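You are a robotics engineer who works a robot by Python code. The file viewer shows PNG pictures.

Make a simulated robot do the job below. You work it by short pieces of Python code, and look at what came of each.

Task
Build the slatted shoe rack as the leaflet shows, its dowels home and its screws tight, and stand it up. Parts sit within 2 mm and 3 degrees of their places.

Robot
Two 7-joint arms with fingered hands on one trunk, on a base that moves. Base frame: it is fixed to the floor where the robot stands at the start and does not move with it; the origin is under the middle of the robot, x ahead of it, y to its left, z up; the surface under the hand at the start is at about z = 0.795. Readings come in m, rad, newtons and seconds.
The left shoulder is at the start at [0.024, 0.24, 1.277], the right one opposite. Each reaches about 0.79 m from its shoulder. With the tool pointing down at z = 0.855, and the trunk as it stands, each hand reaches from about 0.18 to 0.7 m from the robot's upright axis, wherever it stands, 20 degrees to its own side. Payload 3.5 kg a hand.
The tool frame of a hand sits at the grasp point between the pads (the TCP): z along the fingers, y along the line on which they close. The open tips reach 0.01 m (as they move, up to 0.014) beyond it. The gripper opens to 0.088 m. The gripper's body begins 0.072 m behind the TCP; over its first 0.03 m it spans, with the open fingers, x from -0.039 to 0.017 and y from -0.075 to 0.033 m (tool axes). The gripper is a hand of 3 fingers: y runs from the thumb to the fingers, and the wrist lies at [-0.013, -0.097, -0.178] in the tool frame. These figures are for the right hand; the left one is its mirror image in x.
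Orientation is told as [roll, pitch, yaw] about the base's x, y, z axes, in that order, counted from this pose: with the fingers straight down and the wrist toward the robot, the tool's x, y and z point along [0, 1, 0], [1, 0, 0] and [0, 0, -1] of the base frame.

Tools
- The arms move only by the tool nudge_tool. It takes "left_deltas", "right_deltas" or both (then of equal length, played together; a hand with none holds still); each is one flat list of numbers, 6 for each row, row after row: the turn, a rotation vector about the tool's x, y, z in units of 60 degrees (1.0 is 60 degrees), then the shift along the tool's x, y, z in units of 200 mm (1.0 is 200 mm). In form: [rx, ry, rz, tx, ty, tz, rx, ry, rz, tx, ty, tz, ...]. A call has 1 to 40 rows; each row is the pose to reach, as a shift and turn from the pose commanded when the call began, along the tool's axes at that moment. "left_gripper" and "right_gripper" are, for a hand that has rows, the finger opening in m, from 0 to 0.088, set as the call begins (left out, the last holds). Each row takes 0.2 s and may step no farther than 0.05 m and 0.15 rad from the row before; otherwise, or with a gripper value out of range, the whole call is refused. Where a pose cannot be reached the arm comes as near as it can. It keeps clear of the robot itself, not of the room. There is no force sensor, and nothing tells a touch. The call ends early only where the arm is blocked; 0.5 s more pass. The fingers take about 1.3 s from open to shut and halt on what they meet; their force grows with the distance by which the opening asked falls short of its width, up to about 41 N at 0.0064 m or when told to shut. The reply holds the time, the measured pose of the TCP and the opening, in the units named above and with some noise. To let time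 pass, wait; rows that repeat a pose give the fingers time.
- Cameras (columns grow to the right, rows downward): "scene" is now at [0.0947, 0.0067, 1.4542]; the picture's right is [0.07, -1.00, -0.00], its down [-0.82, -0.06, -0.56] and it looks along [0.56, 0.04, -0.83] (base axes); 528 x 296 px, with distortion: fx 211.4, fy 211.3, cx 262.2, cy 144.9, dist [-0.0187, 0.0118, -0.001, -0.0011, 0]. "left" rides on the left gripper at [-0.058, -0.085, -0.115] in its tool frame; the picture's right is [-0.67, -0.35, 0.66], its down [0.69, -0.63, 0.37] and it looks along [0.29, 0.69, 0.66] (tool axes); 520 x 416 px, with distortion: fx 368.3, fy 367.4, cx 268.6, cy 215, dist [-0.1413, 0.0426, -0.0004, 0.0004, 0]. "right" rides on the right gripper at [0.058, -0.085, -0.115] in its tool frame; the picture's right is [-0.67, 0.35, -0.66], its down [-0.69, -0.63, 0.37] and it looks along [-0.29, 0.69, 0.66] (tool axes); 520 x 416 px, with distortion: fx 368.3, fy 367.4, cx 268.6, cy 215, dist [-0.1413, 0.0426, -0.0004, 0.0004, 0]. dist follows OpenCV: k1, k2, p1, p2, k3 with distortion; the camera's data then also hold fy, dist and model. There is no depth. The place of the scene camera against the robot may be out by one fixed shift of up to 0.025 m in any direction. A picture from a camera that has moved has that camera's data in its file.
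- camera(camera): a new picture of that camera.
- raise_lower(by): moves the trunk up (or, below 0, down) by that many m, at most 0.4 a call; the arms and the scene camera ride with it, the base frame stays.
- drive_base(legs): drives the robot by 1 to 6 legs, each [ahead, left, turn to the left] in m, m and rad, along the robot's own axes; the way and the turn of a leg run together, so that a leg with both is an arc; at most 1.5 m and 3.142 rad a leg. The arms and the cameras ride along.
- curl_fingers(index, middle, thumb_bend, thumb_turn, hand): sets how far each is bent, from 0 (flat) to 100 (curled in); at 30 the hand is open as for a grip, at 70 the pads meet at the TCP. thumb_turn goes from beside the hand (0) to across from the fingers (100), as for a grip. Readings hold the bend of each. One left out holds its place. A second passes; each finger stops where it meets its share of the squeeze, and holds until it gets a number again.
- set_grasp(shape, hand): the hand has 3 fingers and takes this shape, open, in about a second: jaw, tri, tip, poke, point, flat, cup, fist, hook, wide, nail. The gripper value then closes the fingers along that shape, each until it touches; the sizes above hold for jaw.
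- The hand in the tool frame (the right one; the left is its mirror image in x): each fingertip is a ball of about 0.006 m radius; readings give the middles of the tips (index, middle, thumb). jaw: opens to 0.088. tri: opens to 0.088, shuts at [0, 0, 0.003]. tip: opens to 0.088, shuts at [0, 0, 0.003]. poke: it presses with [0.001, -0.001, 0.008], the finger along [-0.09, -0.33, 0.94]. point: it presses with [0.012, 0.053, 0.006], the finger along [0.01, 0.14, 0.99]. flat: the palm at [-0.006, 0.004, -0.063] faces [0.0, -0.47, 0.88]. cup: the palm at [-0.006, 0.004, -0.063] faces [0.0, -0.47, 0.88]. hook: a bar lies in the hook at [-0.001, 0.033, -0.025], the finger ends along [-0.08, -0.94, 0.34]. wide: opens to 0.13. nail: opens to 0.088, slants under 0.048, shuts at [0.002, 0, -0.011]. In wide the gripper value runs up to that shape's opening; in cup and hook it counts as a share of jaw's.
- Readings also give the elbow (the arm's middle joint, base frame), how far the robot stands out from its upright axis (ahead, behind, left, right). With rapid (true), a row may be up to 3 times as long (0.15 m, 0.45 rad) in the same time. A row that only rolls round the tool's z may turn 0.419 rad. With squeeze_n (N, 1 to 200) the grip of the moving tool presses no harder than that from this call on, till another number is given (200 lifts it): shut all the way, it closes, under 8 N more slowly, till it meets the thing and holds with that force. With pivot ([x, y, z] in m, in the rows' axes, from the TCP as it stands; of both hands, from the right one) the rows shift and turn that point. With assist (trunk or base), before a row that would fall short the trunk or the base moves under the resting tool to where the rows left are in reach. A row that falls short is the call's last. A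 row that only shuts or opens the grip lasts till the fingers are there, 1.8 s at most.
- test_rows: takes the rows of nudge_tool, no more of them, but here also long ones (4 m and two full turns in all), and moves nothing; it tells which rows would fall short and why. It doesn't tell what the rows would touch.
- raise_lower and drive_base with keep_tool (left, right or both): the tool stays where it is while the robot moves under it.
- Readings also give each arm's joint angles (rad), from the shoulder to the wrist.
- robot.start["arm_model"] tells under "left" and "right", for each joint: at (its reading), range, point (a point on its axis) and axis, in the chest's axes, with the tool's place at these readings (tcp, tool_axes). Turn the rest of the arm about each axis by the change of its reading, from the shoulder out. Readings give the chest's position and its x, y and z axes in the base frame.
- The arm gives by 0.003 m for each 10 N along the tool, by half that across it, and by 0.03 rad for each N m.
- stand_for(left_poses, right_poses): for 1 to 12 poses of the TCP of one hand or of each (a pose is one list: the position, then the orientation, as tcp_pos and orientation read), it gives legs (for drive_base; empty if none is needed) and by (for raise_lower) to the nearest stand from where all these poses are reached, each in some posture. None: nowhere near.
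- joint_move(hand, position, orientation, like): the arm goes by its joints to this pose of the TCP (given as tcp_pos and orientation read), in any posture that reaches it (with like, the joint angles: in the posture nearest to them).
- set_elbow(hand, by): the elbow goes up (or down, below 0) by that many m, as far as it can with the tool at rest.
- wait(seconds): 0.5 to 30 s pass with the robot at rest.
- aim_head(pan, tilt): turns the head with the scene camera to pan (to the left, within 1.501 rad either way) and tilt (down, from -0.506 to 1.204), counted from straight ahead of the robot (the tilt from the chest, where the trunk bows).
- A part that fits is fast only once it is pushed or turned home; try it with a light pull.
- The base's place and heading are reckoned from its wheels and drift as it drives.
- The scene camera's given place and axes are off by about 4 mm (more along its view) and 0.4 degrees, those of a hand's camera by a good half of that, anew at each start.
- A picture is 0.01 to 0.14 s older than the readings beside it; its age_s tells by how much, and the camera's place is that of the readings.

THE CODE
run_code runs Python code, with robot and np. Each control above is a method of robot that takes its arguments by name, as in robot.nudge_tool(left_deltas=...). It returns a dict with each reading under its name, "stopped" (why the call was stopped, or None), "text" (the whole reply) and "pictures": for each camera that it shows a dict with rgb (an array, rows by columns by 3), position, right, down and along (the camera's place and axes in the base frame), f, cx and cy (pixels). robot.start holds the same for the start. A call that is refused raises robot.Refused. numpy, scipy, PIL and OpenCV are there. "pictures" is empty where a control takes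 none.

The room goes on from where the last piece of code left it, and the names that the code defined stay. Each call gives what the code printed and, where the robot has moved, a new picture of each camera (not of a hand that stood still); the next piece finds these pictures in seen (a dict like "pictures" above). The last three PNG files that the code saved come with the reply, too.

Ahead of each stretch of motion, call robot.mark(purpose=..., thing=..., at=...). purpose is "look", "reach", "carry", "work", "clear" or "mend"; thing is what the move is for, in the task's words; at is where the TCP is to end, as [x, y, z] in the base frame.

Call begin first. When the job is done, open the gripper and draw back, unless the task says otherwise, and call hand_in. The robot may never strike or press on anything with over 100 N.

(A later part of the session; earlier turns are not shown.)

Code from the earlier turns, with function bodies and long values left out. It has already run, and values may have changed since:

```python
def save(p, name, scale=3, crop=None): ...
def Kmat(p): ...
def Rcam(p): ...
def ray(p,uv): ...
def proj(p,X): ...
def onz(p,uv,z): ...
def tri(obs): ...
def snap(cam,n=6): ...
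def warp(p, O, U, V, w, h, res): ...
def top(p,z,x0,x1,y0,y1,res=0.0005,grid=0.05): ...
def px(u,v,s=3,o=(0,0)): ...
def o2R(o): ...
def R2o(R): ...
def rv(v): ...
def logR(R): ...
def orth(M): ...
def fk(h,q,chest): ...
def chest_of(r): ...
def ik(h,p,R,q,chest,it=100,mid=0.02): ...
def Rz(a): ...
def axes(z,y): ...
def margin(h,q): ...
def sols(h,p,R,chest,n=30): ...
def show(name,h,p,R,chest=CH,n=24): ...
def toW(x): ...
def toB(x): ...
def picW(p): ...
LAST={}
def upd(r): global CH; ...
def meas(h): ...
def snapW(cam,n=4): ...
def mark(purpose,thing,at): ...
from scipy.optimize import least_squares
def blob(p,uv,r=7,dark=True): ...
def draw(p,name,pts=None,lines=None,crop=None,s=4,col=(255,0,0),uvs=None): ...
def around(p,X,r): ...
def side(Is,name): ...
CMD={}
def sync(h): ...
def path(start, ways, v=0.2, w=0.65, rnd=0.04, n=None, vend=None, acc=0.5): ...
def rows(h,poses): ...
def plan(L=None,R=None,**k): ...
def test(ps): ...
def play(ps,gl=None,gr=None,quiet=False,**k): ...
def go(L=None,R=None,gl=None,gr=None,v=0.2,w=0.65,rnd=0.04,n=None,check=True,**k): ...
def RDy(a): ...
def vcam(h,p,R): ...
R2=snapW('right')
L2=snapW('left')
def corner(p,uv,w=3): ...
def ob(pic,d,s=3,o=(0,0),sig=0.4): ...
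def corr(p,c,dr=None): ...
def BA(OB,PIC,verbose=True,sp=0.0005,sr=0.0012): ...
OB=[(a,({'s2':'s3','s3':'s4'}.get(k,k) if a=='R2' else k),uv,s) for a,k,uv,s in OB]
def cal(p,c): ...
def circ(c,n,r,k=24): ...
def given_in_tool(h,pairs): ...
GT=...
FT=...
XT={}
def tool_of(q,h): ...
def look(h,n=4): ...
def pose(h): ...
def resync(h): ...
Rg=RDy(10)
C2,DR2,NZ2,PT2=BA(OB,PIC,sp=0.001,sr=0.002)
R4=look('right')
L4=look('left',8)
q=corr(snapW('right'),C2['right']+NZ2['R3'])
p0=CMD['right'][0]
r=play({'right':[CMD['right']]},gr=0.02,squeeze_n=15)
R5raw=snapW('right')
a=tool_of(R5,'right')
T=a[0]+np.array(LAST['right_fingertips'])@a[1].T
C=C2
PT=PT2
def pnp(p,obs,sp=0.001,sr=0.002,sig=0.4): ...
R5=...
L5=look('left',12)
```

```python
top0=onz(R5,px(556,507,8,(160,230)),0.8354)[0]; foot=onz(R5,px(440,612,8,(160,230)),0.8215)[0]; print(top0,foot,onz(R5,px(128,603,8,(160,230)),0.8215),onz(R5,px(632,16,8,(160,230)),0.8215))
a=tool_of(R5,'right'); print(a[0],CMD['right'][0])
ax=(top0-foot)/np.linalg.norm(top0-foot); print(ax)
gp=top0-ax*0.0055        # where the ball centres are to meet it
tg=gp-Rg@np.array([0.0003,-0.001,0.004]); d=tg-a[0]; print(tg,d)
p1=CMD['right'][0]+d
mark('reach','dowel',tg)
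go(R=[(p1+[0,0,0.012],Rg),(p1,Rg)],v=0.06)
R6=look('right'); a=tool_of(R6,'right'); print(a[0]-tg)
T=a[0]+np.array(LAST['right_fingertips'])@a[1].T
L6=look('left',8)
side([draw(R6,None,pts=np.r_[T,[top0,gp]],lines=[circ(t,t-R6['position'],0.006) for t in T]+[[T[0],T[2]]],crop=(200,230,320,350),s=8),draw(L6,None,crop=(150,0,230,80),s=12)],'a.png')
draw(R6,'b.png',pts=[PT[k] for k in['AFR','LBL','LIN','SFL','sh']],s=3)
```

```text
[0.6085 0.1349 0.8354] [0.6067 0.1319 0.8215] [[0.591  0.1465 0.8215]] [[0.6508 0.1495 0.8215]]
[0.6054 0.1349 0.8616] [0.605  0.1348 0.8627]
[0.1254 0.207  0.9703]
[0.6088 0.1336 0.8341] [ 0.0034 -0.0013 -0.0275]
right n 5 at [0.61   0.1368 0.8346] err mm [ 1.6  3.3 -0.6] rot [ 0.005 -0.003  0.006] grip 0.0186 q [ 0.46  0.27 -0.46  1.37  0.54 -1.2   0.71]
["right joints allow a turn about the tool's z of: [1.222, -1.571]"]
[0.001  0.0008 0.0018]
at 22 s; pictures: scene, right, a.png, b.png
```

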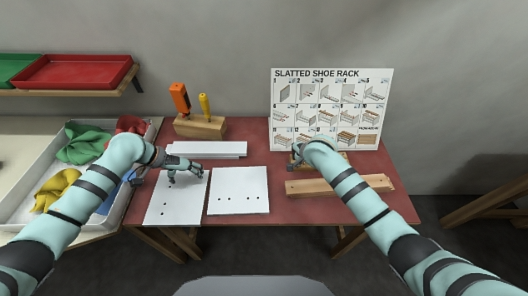

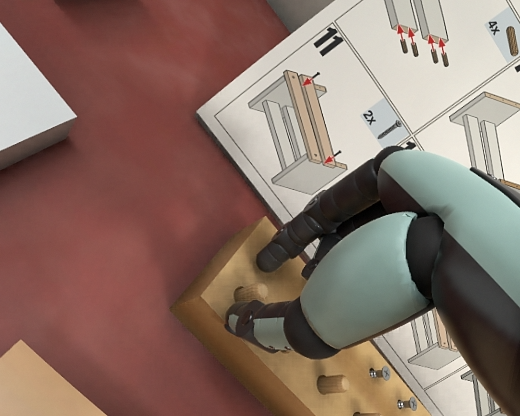

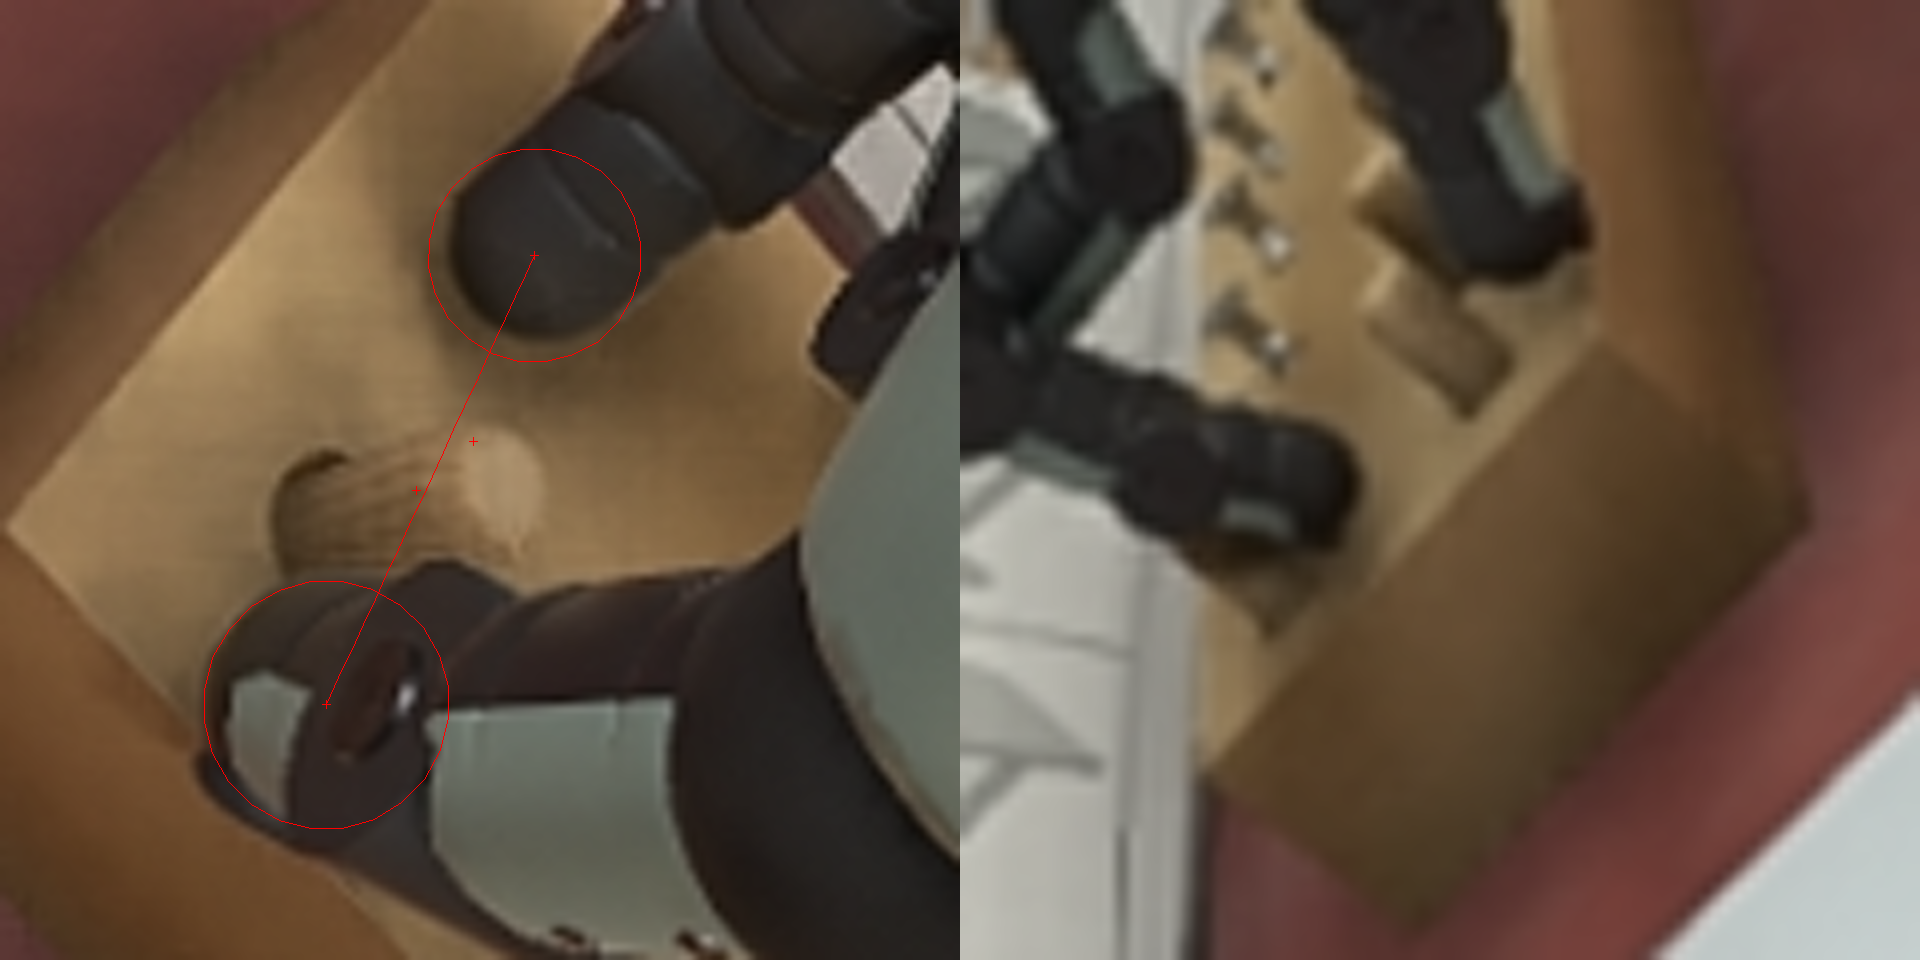

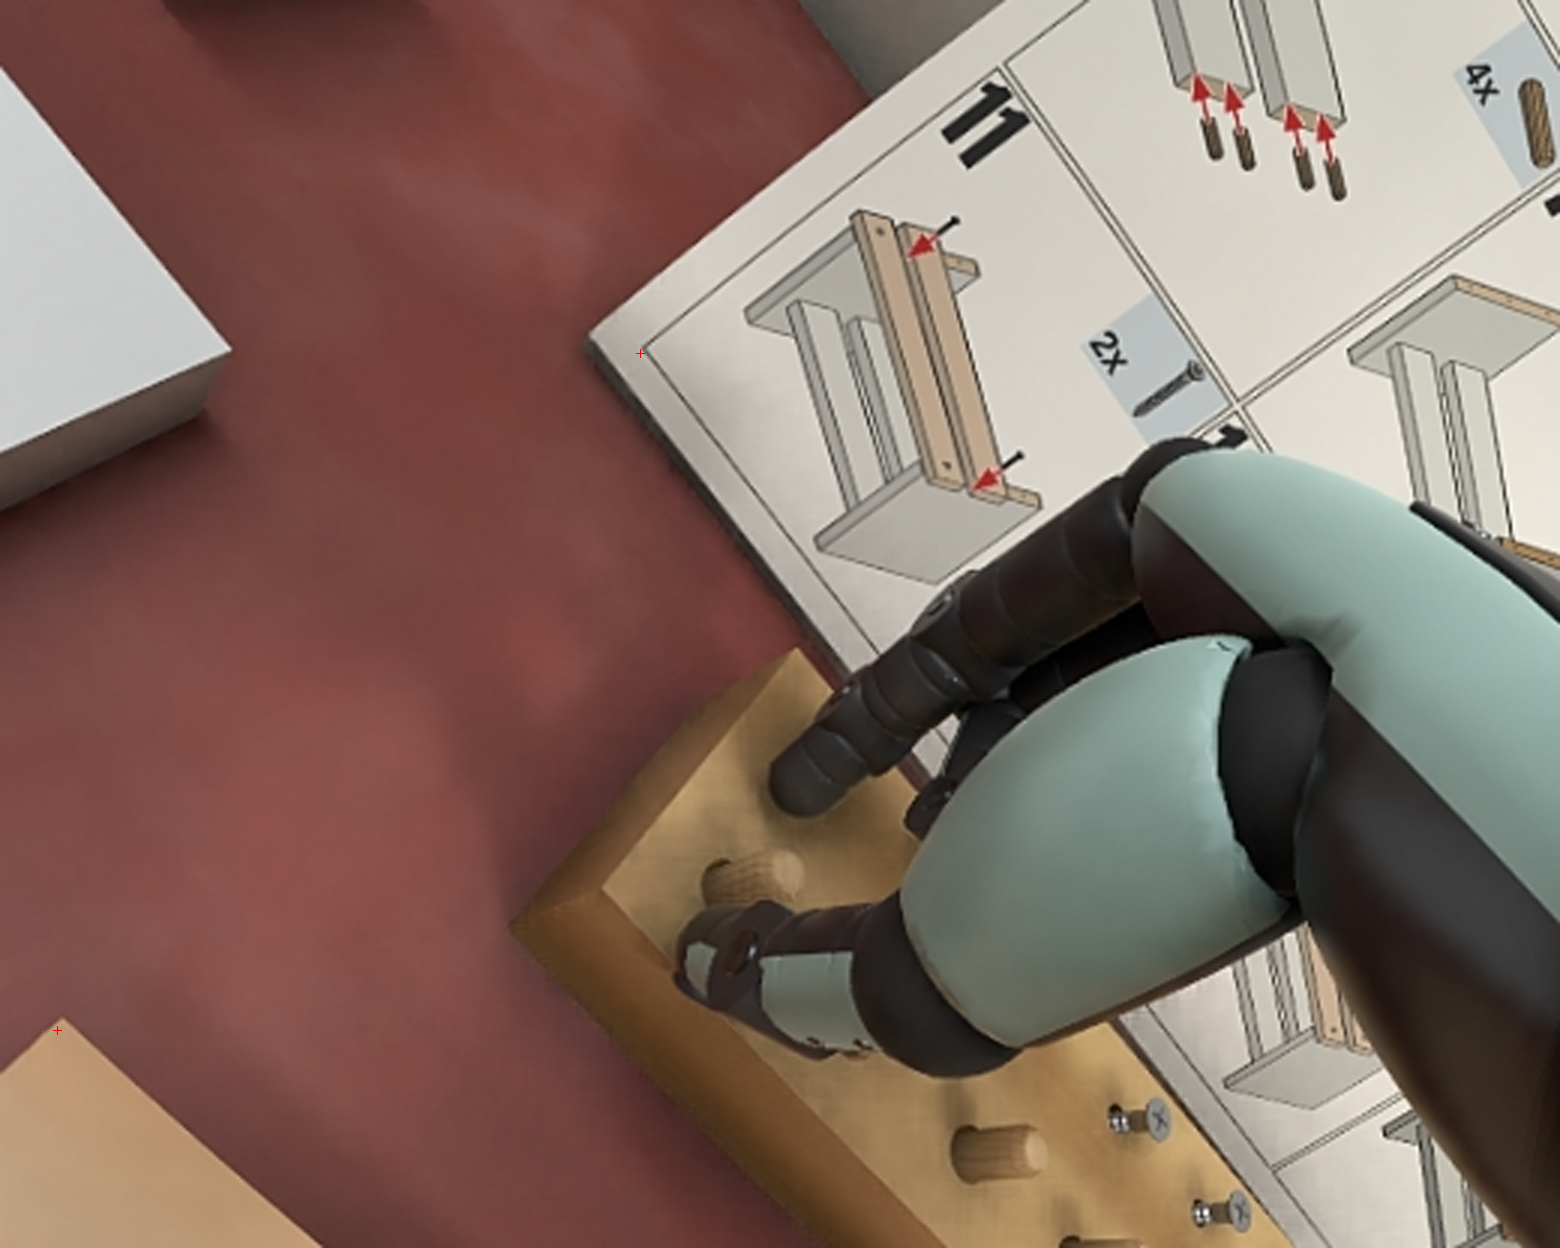

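```python
R6p=pnp(R6,[(PT[k],px(*a)) for k,a in dict(AFR=(232,349),LBL=(590,334),LIN=(645,347),SFL=(63,1017)).items()],sp=0.0015)
a=tool_of(R6p,'right'); print('true-target',a[0]-tg,logR(a[1]@Rg.T))
R6b=look('right',1)
for uv,z in((px(503,482,8,(200,230)),0.8354),(px(325,525,8,(200,230)),0.8215),(px(8,527,8,(200,230)),0.8215)):
    X=onz(R6p,uv,z)[0]; print(X,a[1].T@(X-a[0]))
draw(R6b,'a.png',crop=(200,230,320,350),s=8)
```

```text
pnp [-0.9  1.3  0.3  0.   0.1 -0.4] res [ 0.1  0.2  0.   0.  -0.  -0.2 -0.  -0. ]
true-target [0.0002 0.0002 0.0005] [ 0.0044 -0.0018  0.0058]
[0.6064 0.1322 0.8354] [-0.0011 -0.0029 -0.0009]
[0.6064 0.1334 0.8215] [ 0.     -0.0027  0.013 ]
[0.5911 0.1465 0.8215] [ 0.0156 -0.0154  0.0131]
at 22 s; pictures: a.png
```

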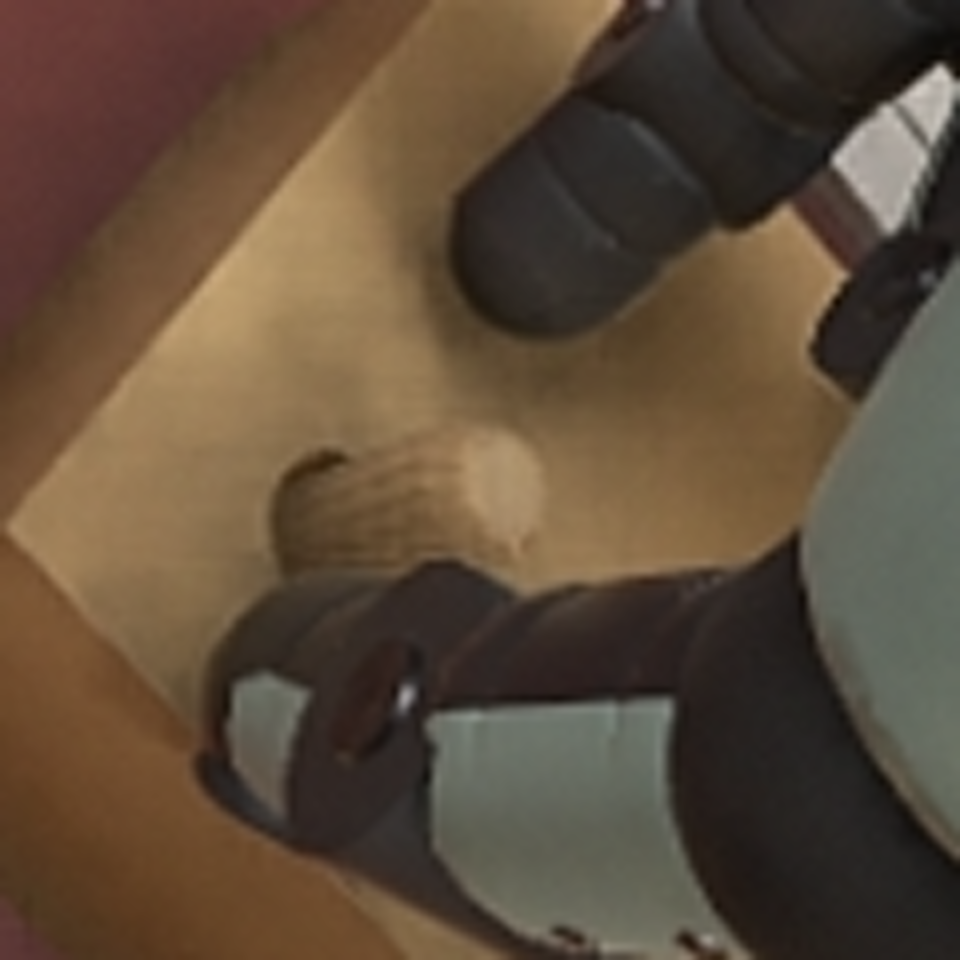

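```python
CMD['right']=(a[0],a[1])
p1=a[0]+Rg@np.array([-0.001,-0.0015,0.0005])
go(R=[(p1,Rg)],n=1)
r=play({'right':[CMD['right']]},gr=0.0,squeeze_n=12); print(r['right_fingertips'],r['right_bend'])
R7=look('right'); L7=look('left',8)
side([draw(R7,None,crop=(200,230,320,350),s=8),draw(L7,None,crop=(150,0,230,80),s=12)],'a.png')
```

```text
right n 1 at [0.6097 0.1344 0.8349] err mm [2.  1.8 0.8] rot [-0.002 -0.002  0.   ] grip 0.0186 q [ 0.46  0.27 -0.46  1.38  0.53 -1.21  0.72]
["right joints allow a turn about the tool's z of: [1.222, -1.571]"]
right n 1 at [0.6086 0.1335 0.8343] err mm [0.9 0.9 0.2] rot [-0.002 -0.     0.   ] grip 0.0014 q [ 0.46  0.27 -0.46  1.37  0.53 -1.2   0.72]
["right joints allow a turn about the tool's z of: [1.222, -1.571]"]
[[0.0057, 0.0049, 0.0043], [-0.0066, -0.0032, -0.0427], [-0.0008, -0.0088, 0.0016]] [69.0, 95.0, 68.0, 100.0]
at 27 s; pictures: scene, right, a.png
```

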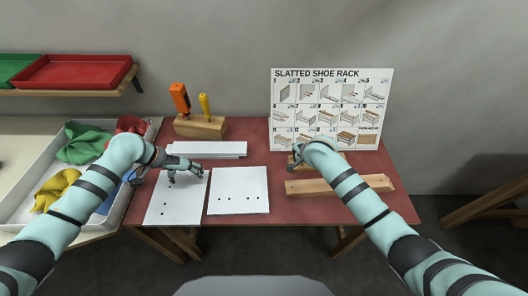

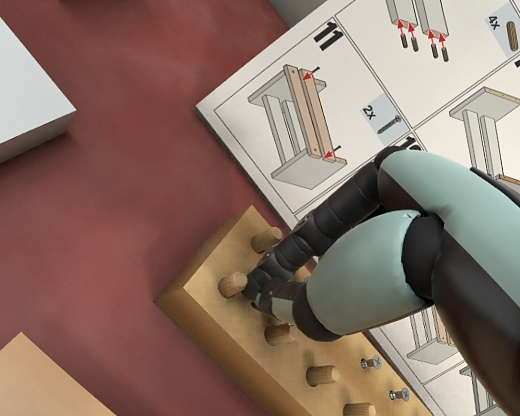

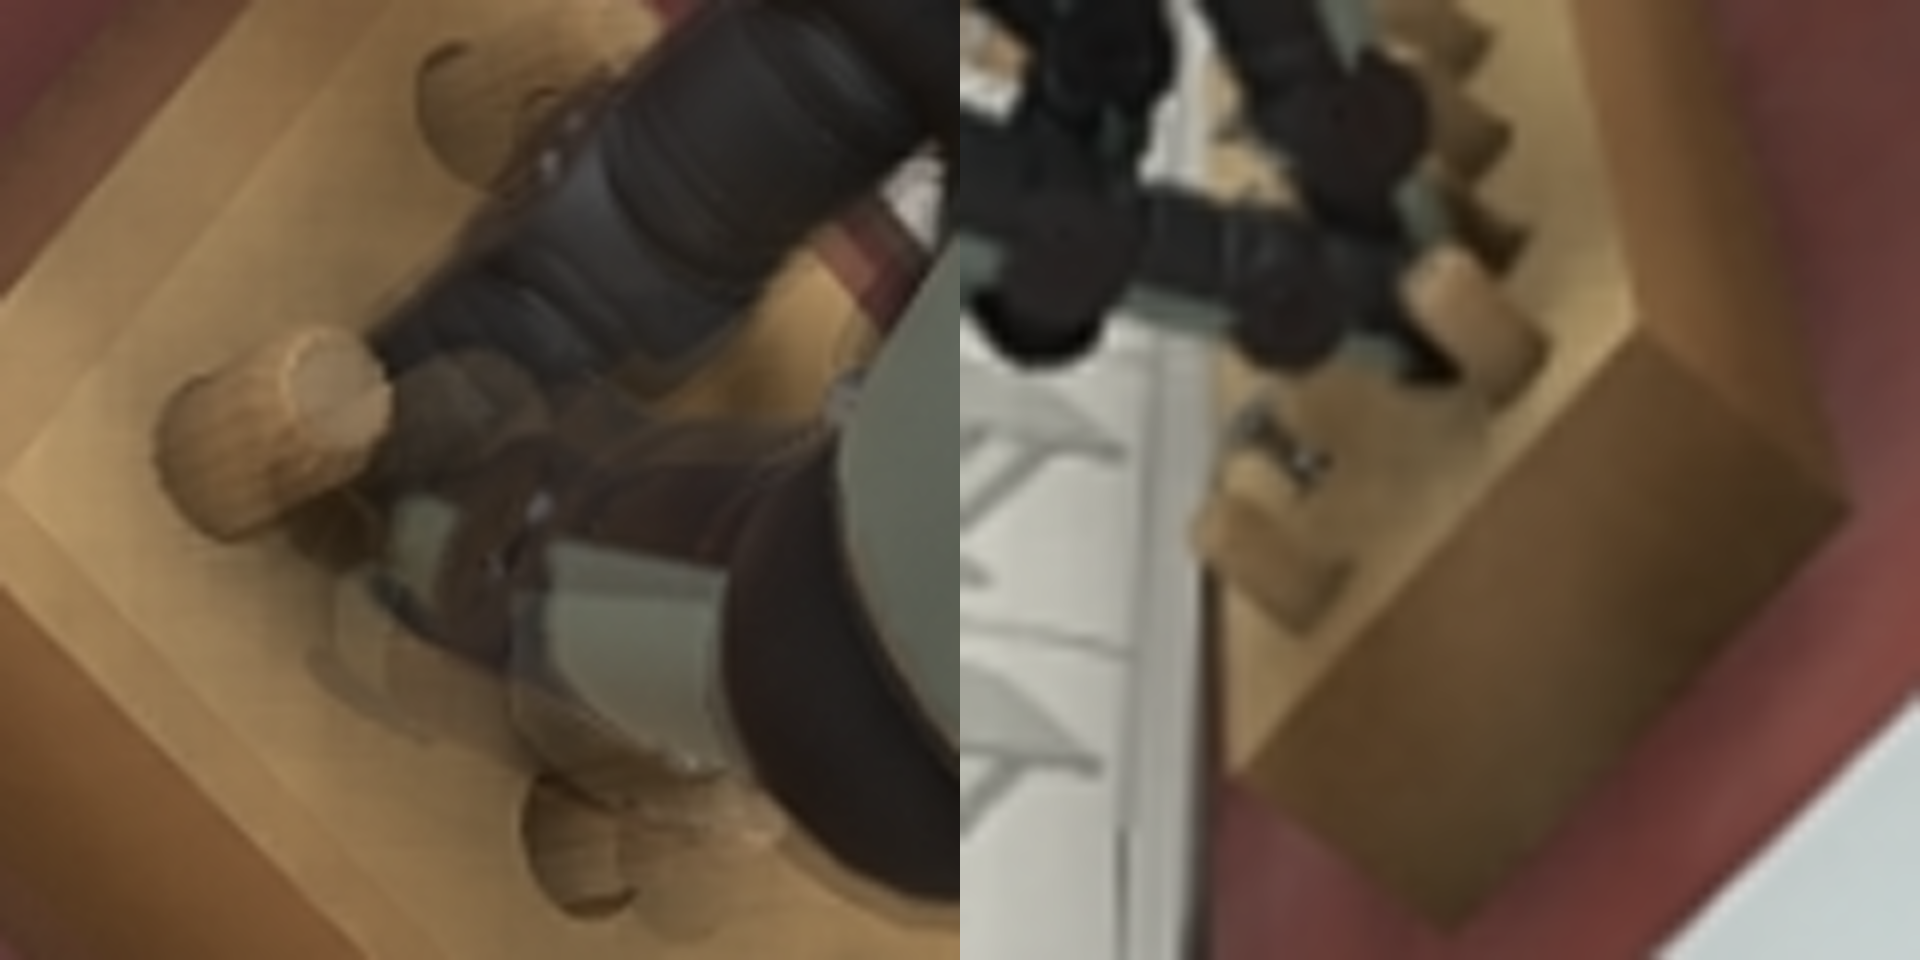

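```python
mark('mend','dowel',CMD['right'][0])
r=play({'right':[CMD['right']]},gr=0.02,squeeze_n=4); print(r['right_fingertips'],r['right_bend'])
look('right',2)
R8=look('right'); draw(R8,'b.png',s=3); draw(R8,'a.png',crop=(170,220,300,350),s=8)
```

```text
right n 1 at [0.6085 0.1338 0.8344] err mm [0.7 1.2 0.3] rot [-0.002 -0.     0.   ] grip 0.0186 q [ 0.46  0.27 -0.46  1.37  0.53 -1.2   0.72]
["right joints allow a turn about the tool's z of: [1.222, -1.571]"]
[[-0.0002, 0.0156, 0.0045], [-0.0078, -0.0037, -0.0402], [0.0005, -0.0169, 0.0029]] [60.0, 93.0, 61.0, 100.0]
at 31 s; pictures: scene, right, b.png, a.png
```

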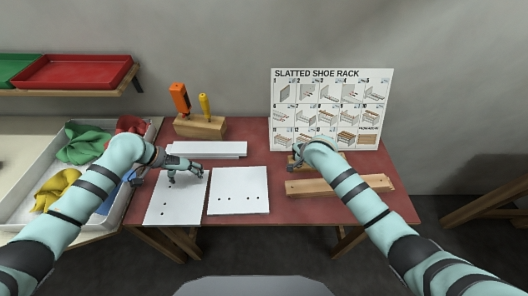

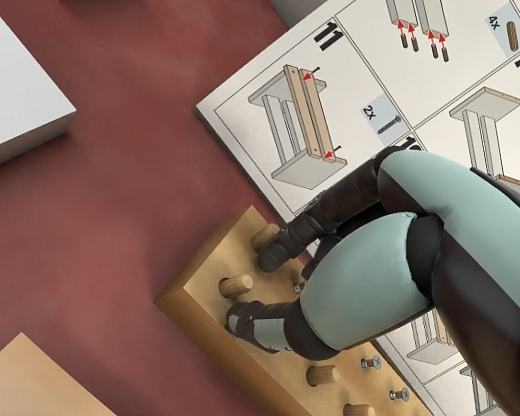

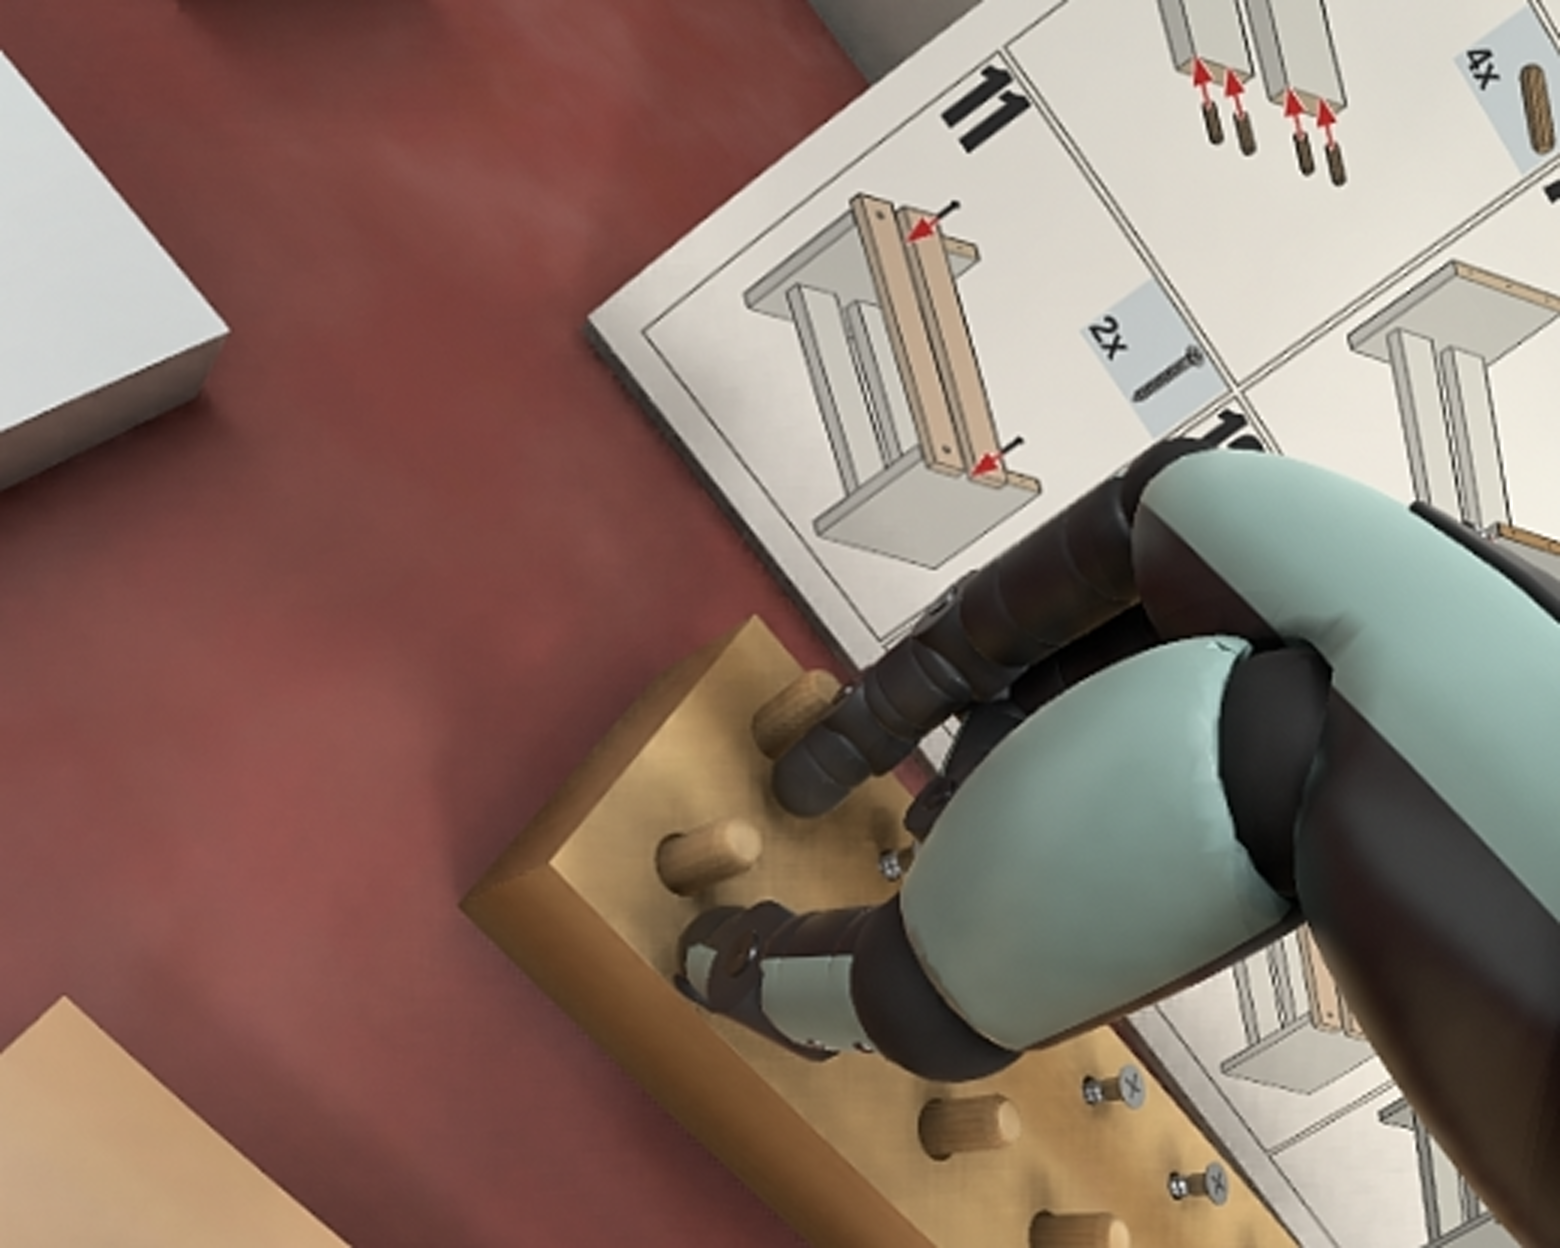

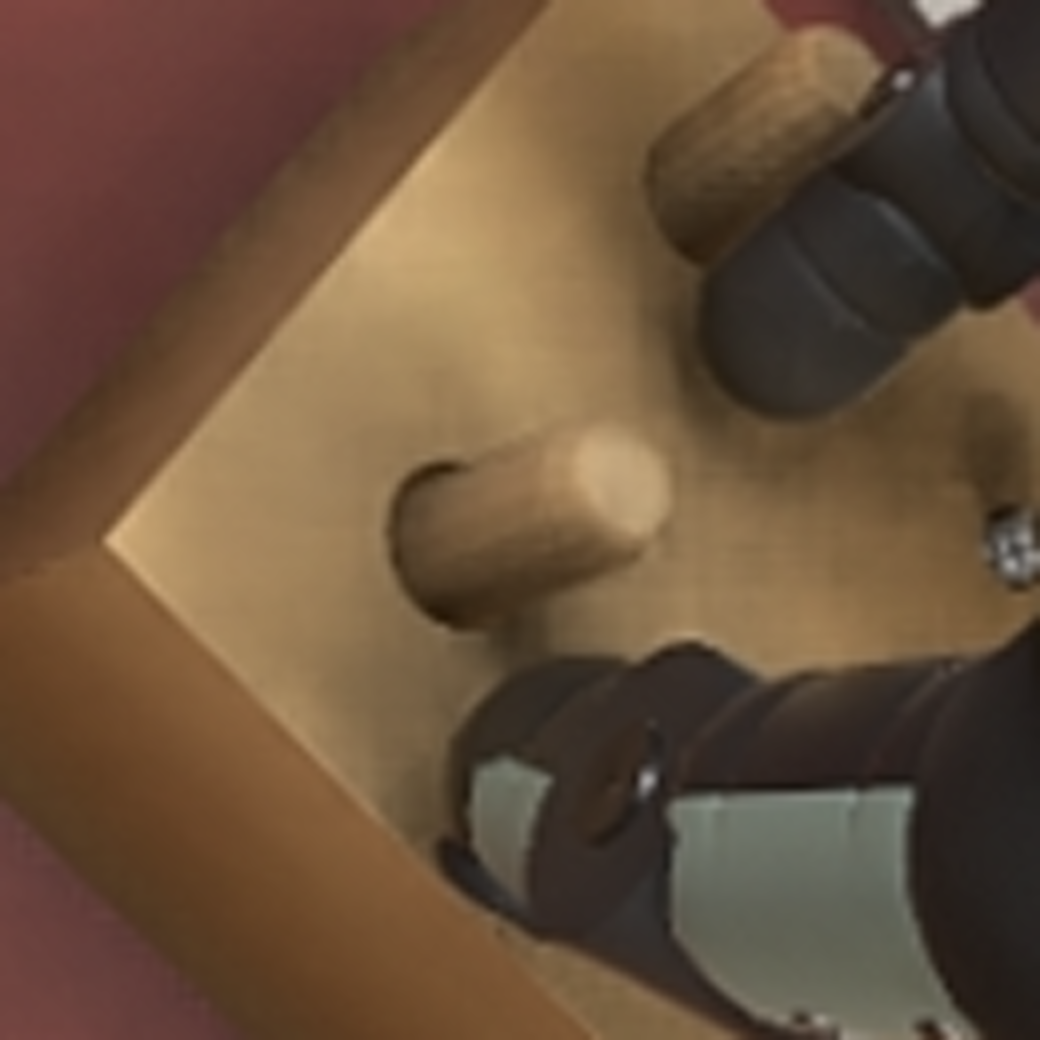

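```python
R8p=pnp(R8,[(PT[k],px(*a)) for k,a in dict(AFR=(230,330),LBL=(588,316),LIN=(643,329),SFL=(65,995)).items()],sp=0.0015)
a=tool_of(R8p,'right'); print('true-cmd',a[0]-CMD['right'][0],logR(a[1]@Rg.T))
for uv,z in((px(622,483,8,(170,220)),0.8354),(px(452,545,8,(170,220)),0.8215),(px(104,540,8,(170,220)),0.8215)):
    X=onz(R8p,uv,z)[0]; print(X,a[1].T@(X-a[0]))
L8=look('left',12)
obL2=[(PT[k],uv) for a_,k,uv,s in OB if a_=='L2']
L8p=pnp(L8,obL2)
T=a[0]+np.array(LAST['right_fingertips'])@a[1].T
hc=[onz(R8p,px(104,540,8,(170,220)),0.8215)[0],onz(R8p,px(755,614),0.8215)[0],onz(R8p,px(622,483,8,(170,220)),0.8354)[0]]
side([draw(R8p,None,pts=T,lines=[circ(t,t-R8p['position'],0.006) for t in T],crop=(200,230,320,350),s=8),draw(L8p,None,pts=np.r_[T,hc],lines=[circ(t,t-L8p['position'],0.006) for t in T],crop=(150,0,230,80),s=12)],'a.png')
```

```text
pnp [-0.7  0.7  0.3 -1.5 -0.4  0.4] res [-0.  -0.2 -0.   0.3  0.   0.1 -0.  -0. ]
true-cmd [-0.0001 -0.0007 -0.0007] [-0.0023 -0.0022 -0.0024]
[0.6012 0.1384 0.8354] [ 0.0076 -0.0053 -0.0021]
[0.6009 0.1388 0.8215] [ 0.0081 -0.0054  0.0118]
[0.5853 0.1524 0.8215] [ 0.0242 -0.0185  0.0118]
pnp [ 0.3 -0.1  0.4 -0.7  0.8 -0.2] res [ 0.1 -0.2 -0.1 -0.  -0.  -0.   0.  -0.   0.1  0.  -0.   0.  -0.   0.3]
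at 31 s; pictures: a.png
```

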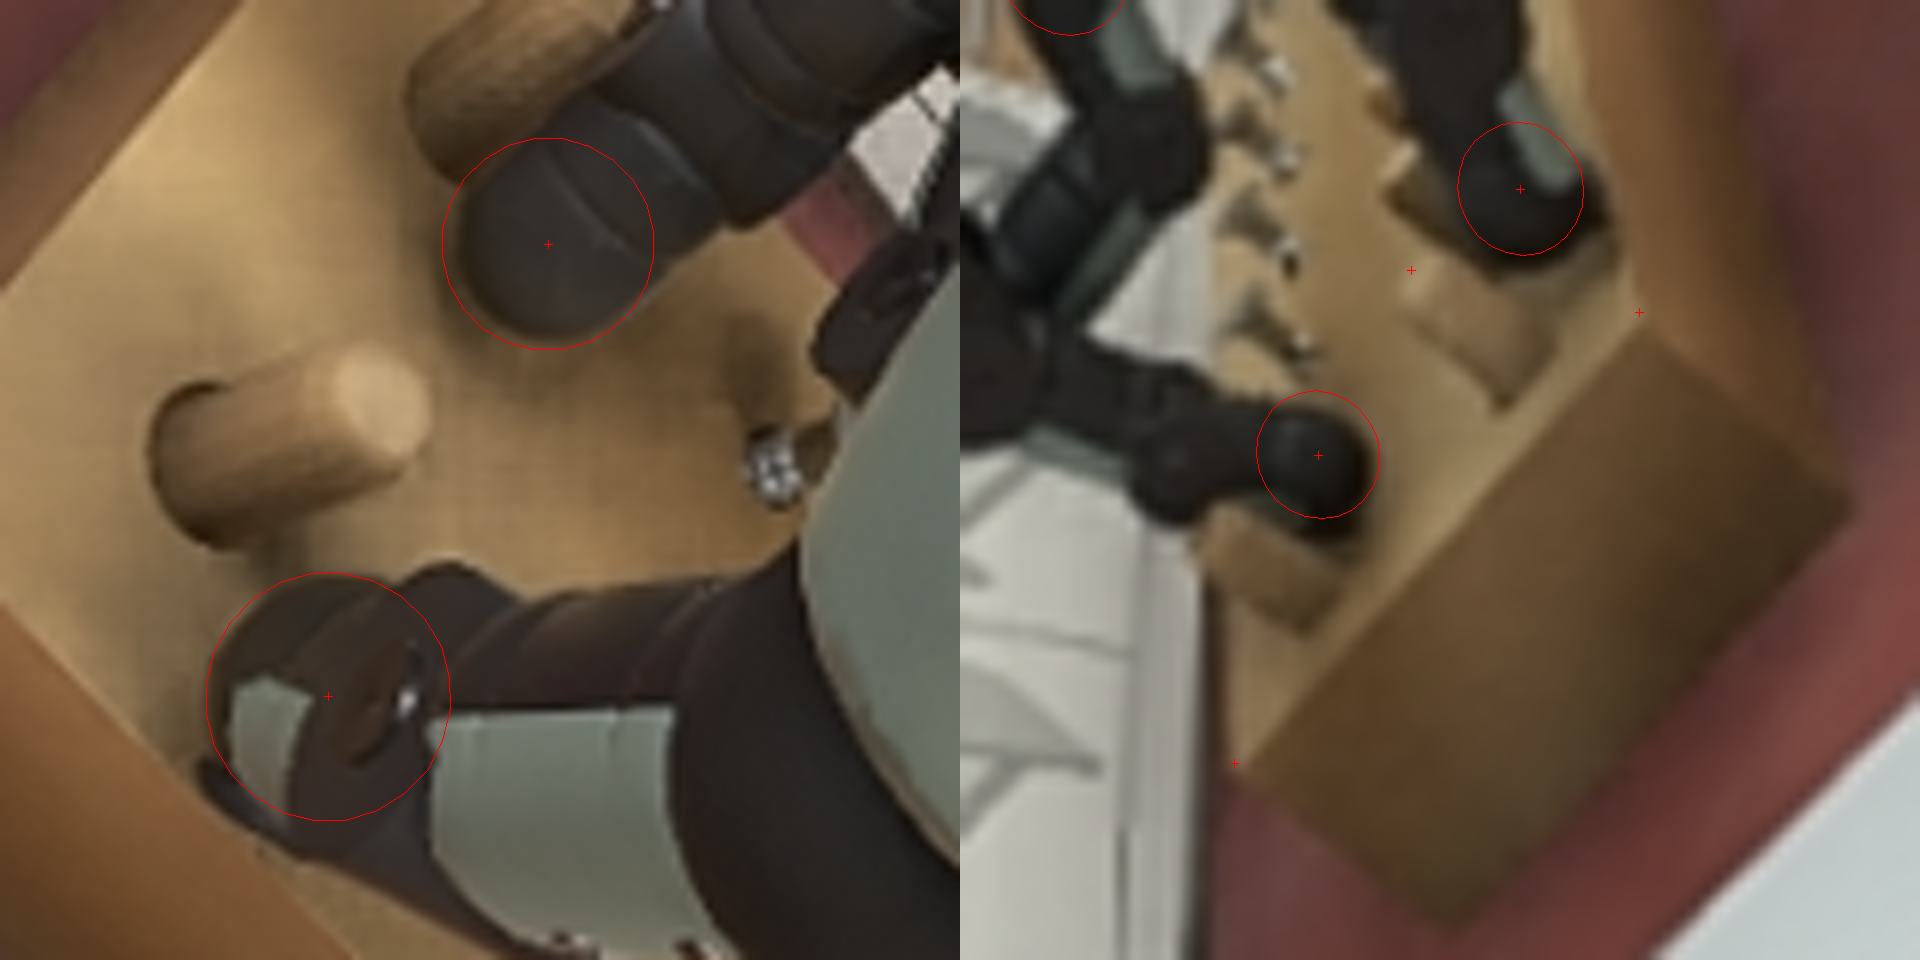

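```python
CMD['right']=(a[0],CMD['right'][1])
p1=a[0]+Rg@np.array([0.0076,-0.0045,0.0003])
mark('reach','dowel',p1)
go(R=[(p1,Rg)],n=2)
R9=look('right',1)
r=play({'right':[CMD['right']]},gr=0.0,squeeze_n=4); print(r['right_fingertips'],r['right_bend'])
fr=[look('right',1) for i in range(5)]
side([draw(x,None,crop=(215,240,305,340),s=6) for x in (R9,fr[0],fr[-1])],'a.png')
```

```text
right n 2 at [0.6039 0.141  0.8337] err mm [1.9 2.5 0.6] rot [-0.002 -0.002  0.   ] grip 0.0189 q [ 0.45  0.26 -0.46  1.4   0.51 -1.22  0.74]
["right joints allow a turn about the tool's z of: [1.047, -1.571]"]
right n 1 at [0.6042 0.1411 0.8335] err mm [2.2 2.5 0.4] rot [-0.002 -0.002  0.   ] grip 0.0 q [ 0.45  0.26 -0.46  1.39  0.51 -1.22  0.74]
["right joints allow a turn about the tool's z of: [1.047, -1.571]"]
[[0.0022, 0.0024, 0.0034], [-0.007, -0.0028, -0.0433], [-0.0003, -0.0123, 0.0032]] [68.0, 95.0, 67.0, 100.0]
at 34 s; pictures: scene, right, a.png
```

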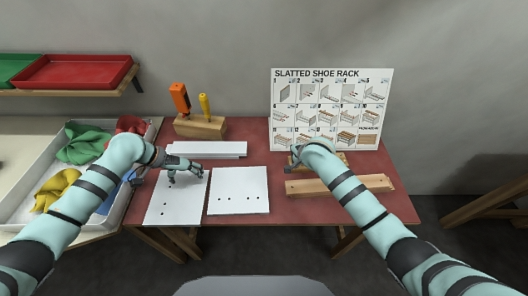

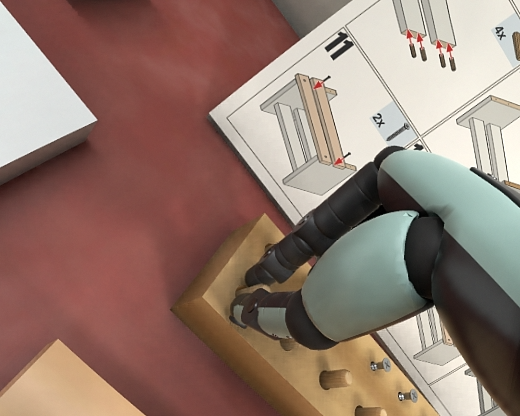

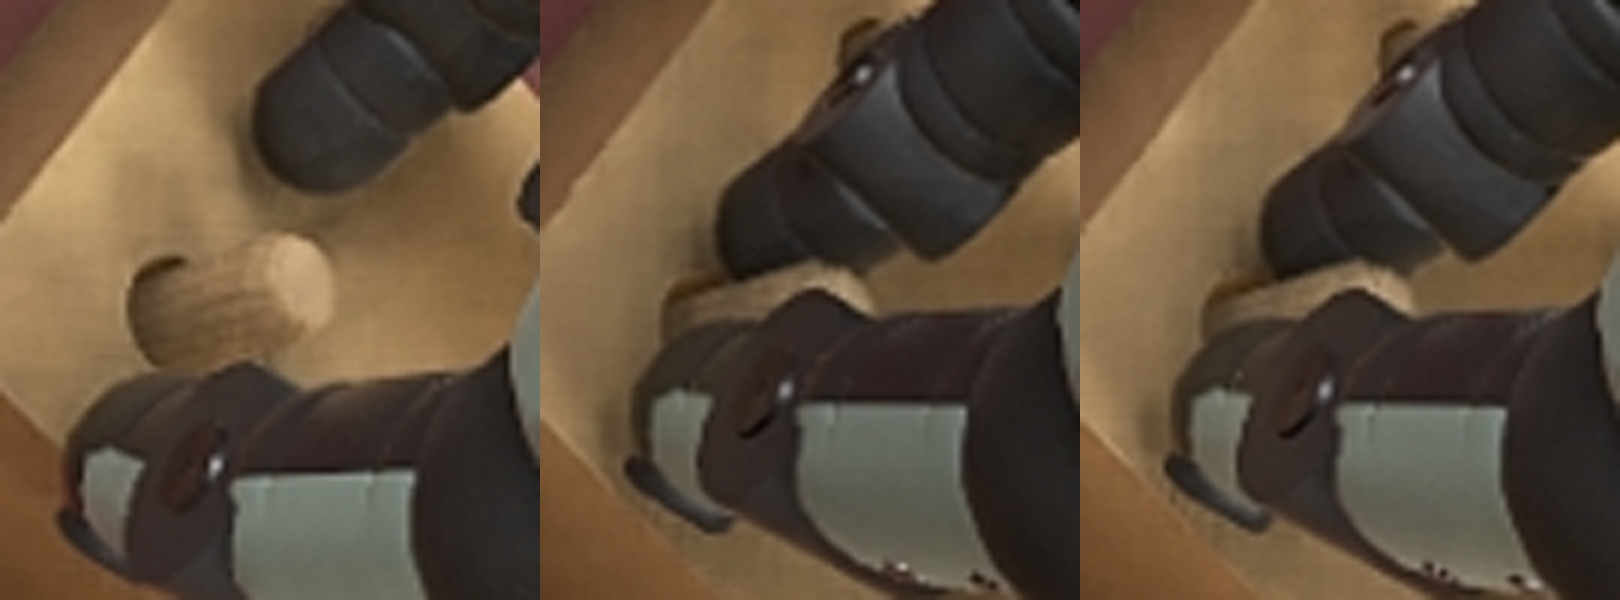

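```python
L9=corr(look('left',12),np.array([0.3,-0.1,0.4,-0.7,0.8,-0.2])*1e-3); R9=look('right',6)
side([draw(R9,None,crop=(215,240,305,340),s=9),draw(L9,None,crop=(160,0,230,70),s=13)],'a.png')
```

```text
at 43 s; pictures: a.png
```

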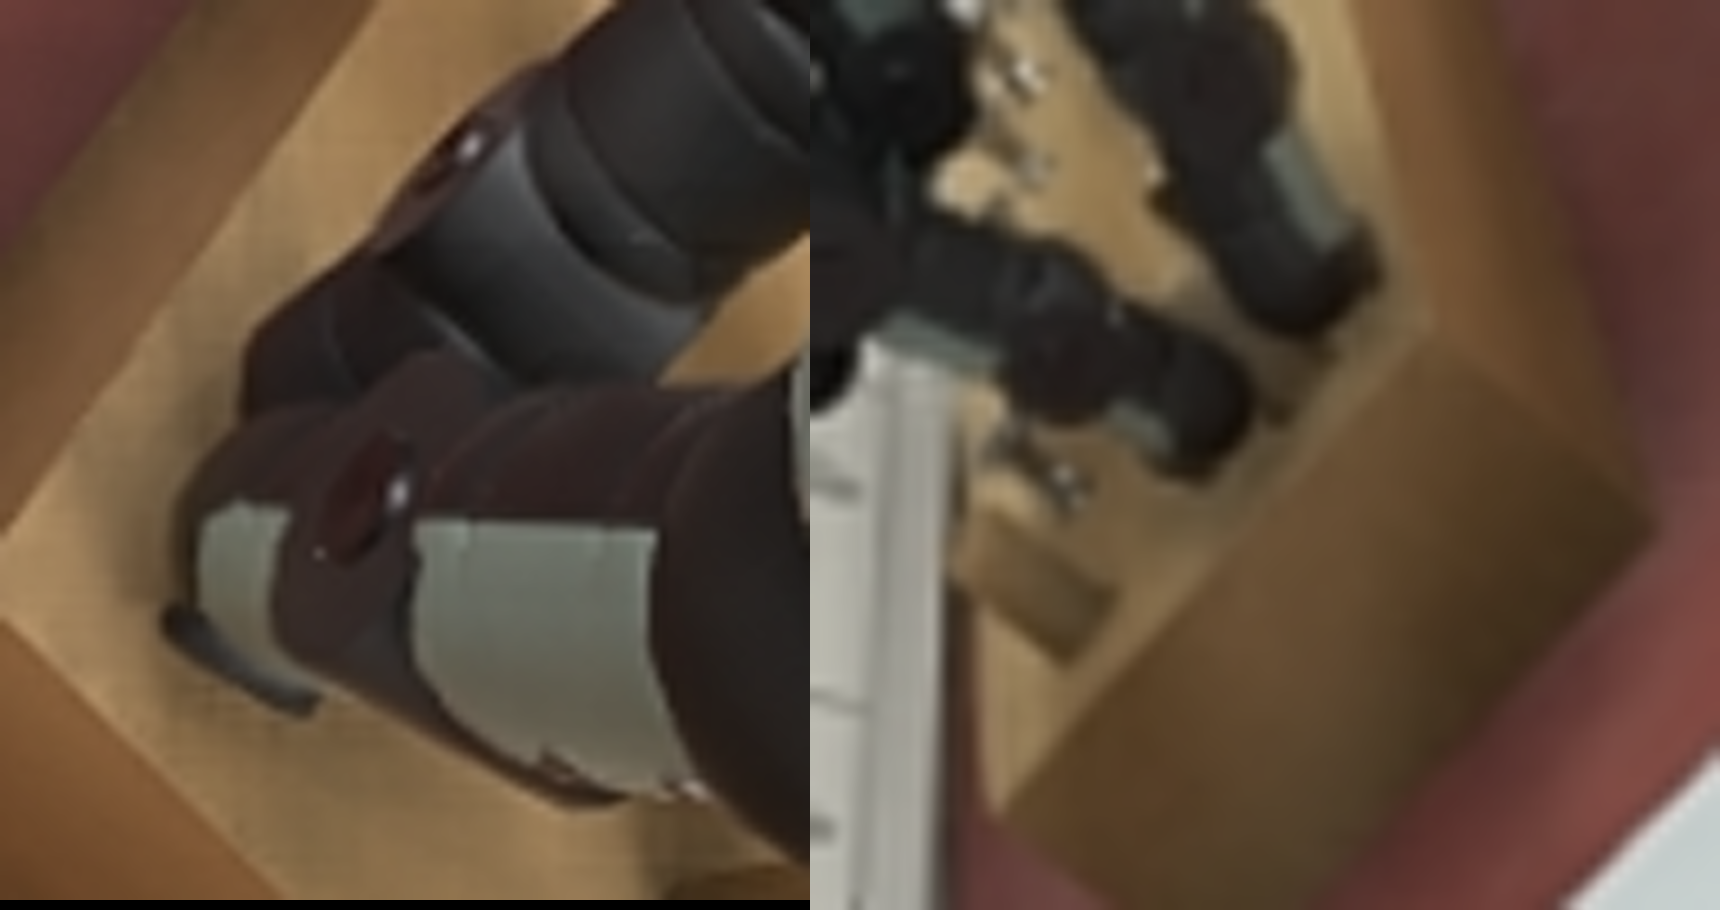

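```python
r=upd(robot.wait(seconds=0.5)); print(r['clock'],r['right_fingertips'],r['right_bend'],r['right_grip_width'])
R9=look('right',1); L9=corr(look('left',3),np.array([0.3,-0.1,0.4,-0.7,0.8,-0.2])*1e-3)
side([draw(R9,None,crop=(160,190,400,416),s=4),draw(L9,None,crop=(160,0,230,70),s=13)],'a.png')
```

```text
47.4 [[0.0022, 0.0007, 0.0025], [-0.0073, -0.0027, -0.0465], [-0.0004, -0.0073, 0.0032]] [71.0, 98.0, 70.0, 100.0] 0.0
at 49 s; pictures: scene, a.png
```

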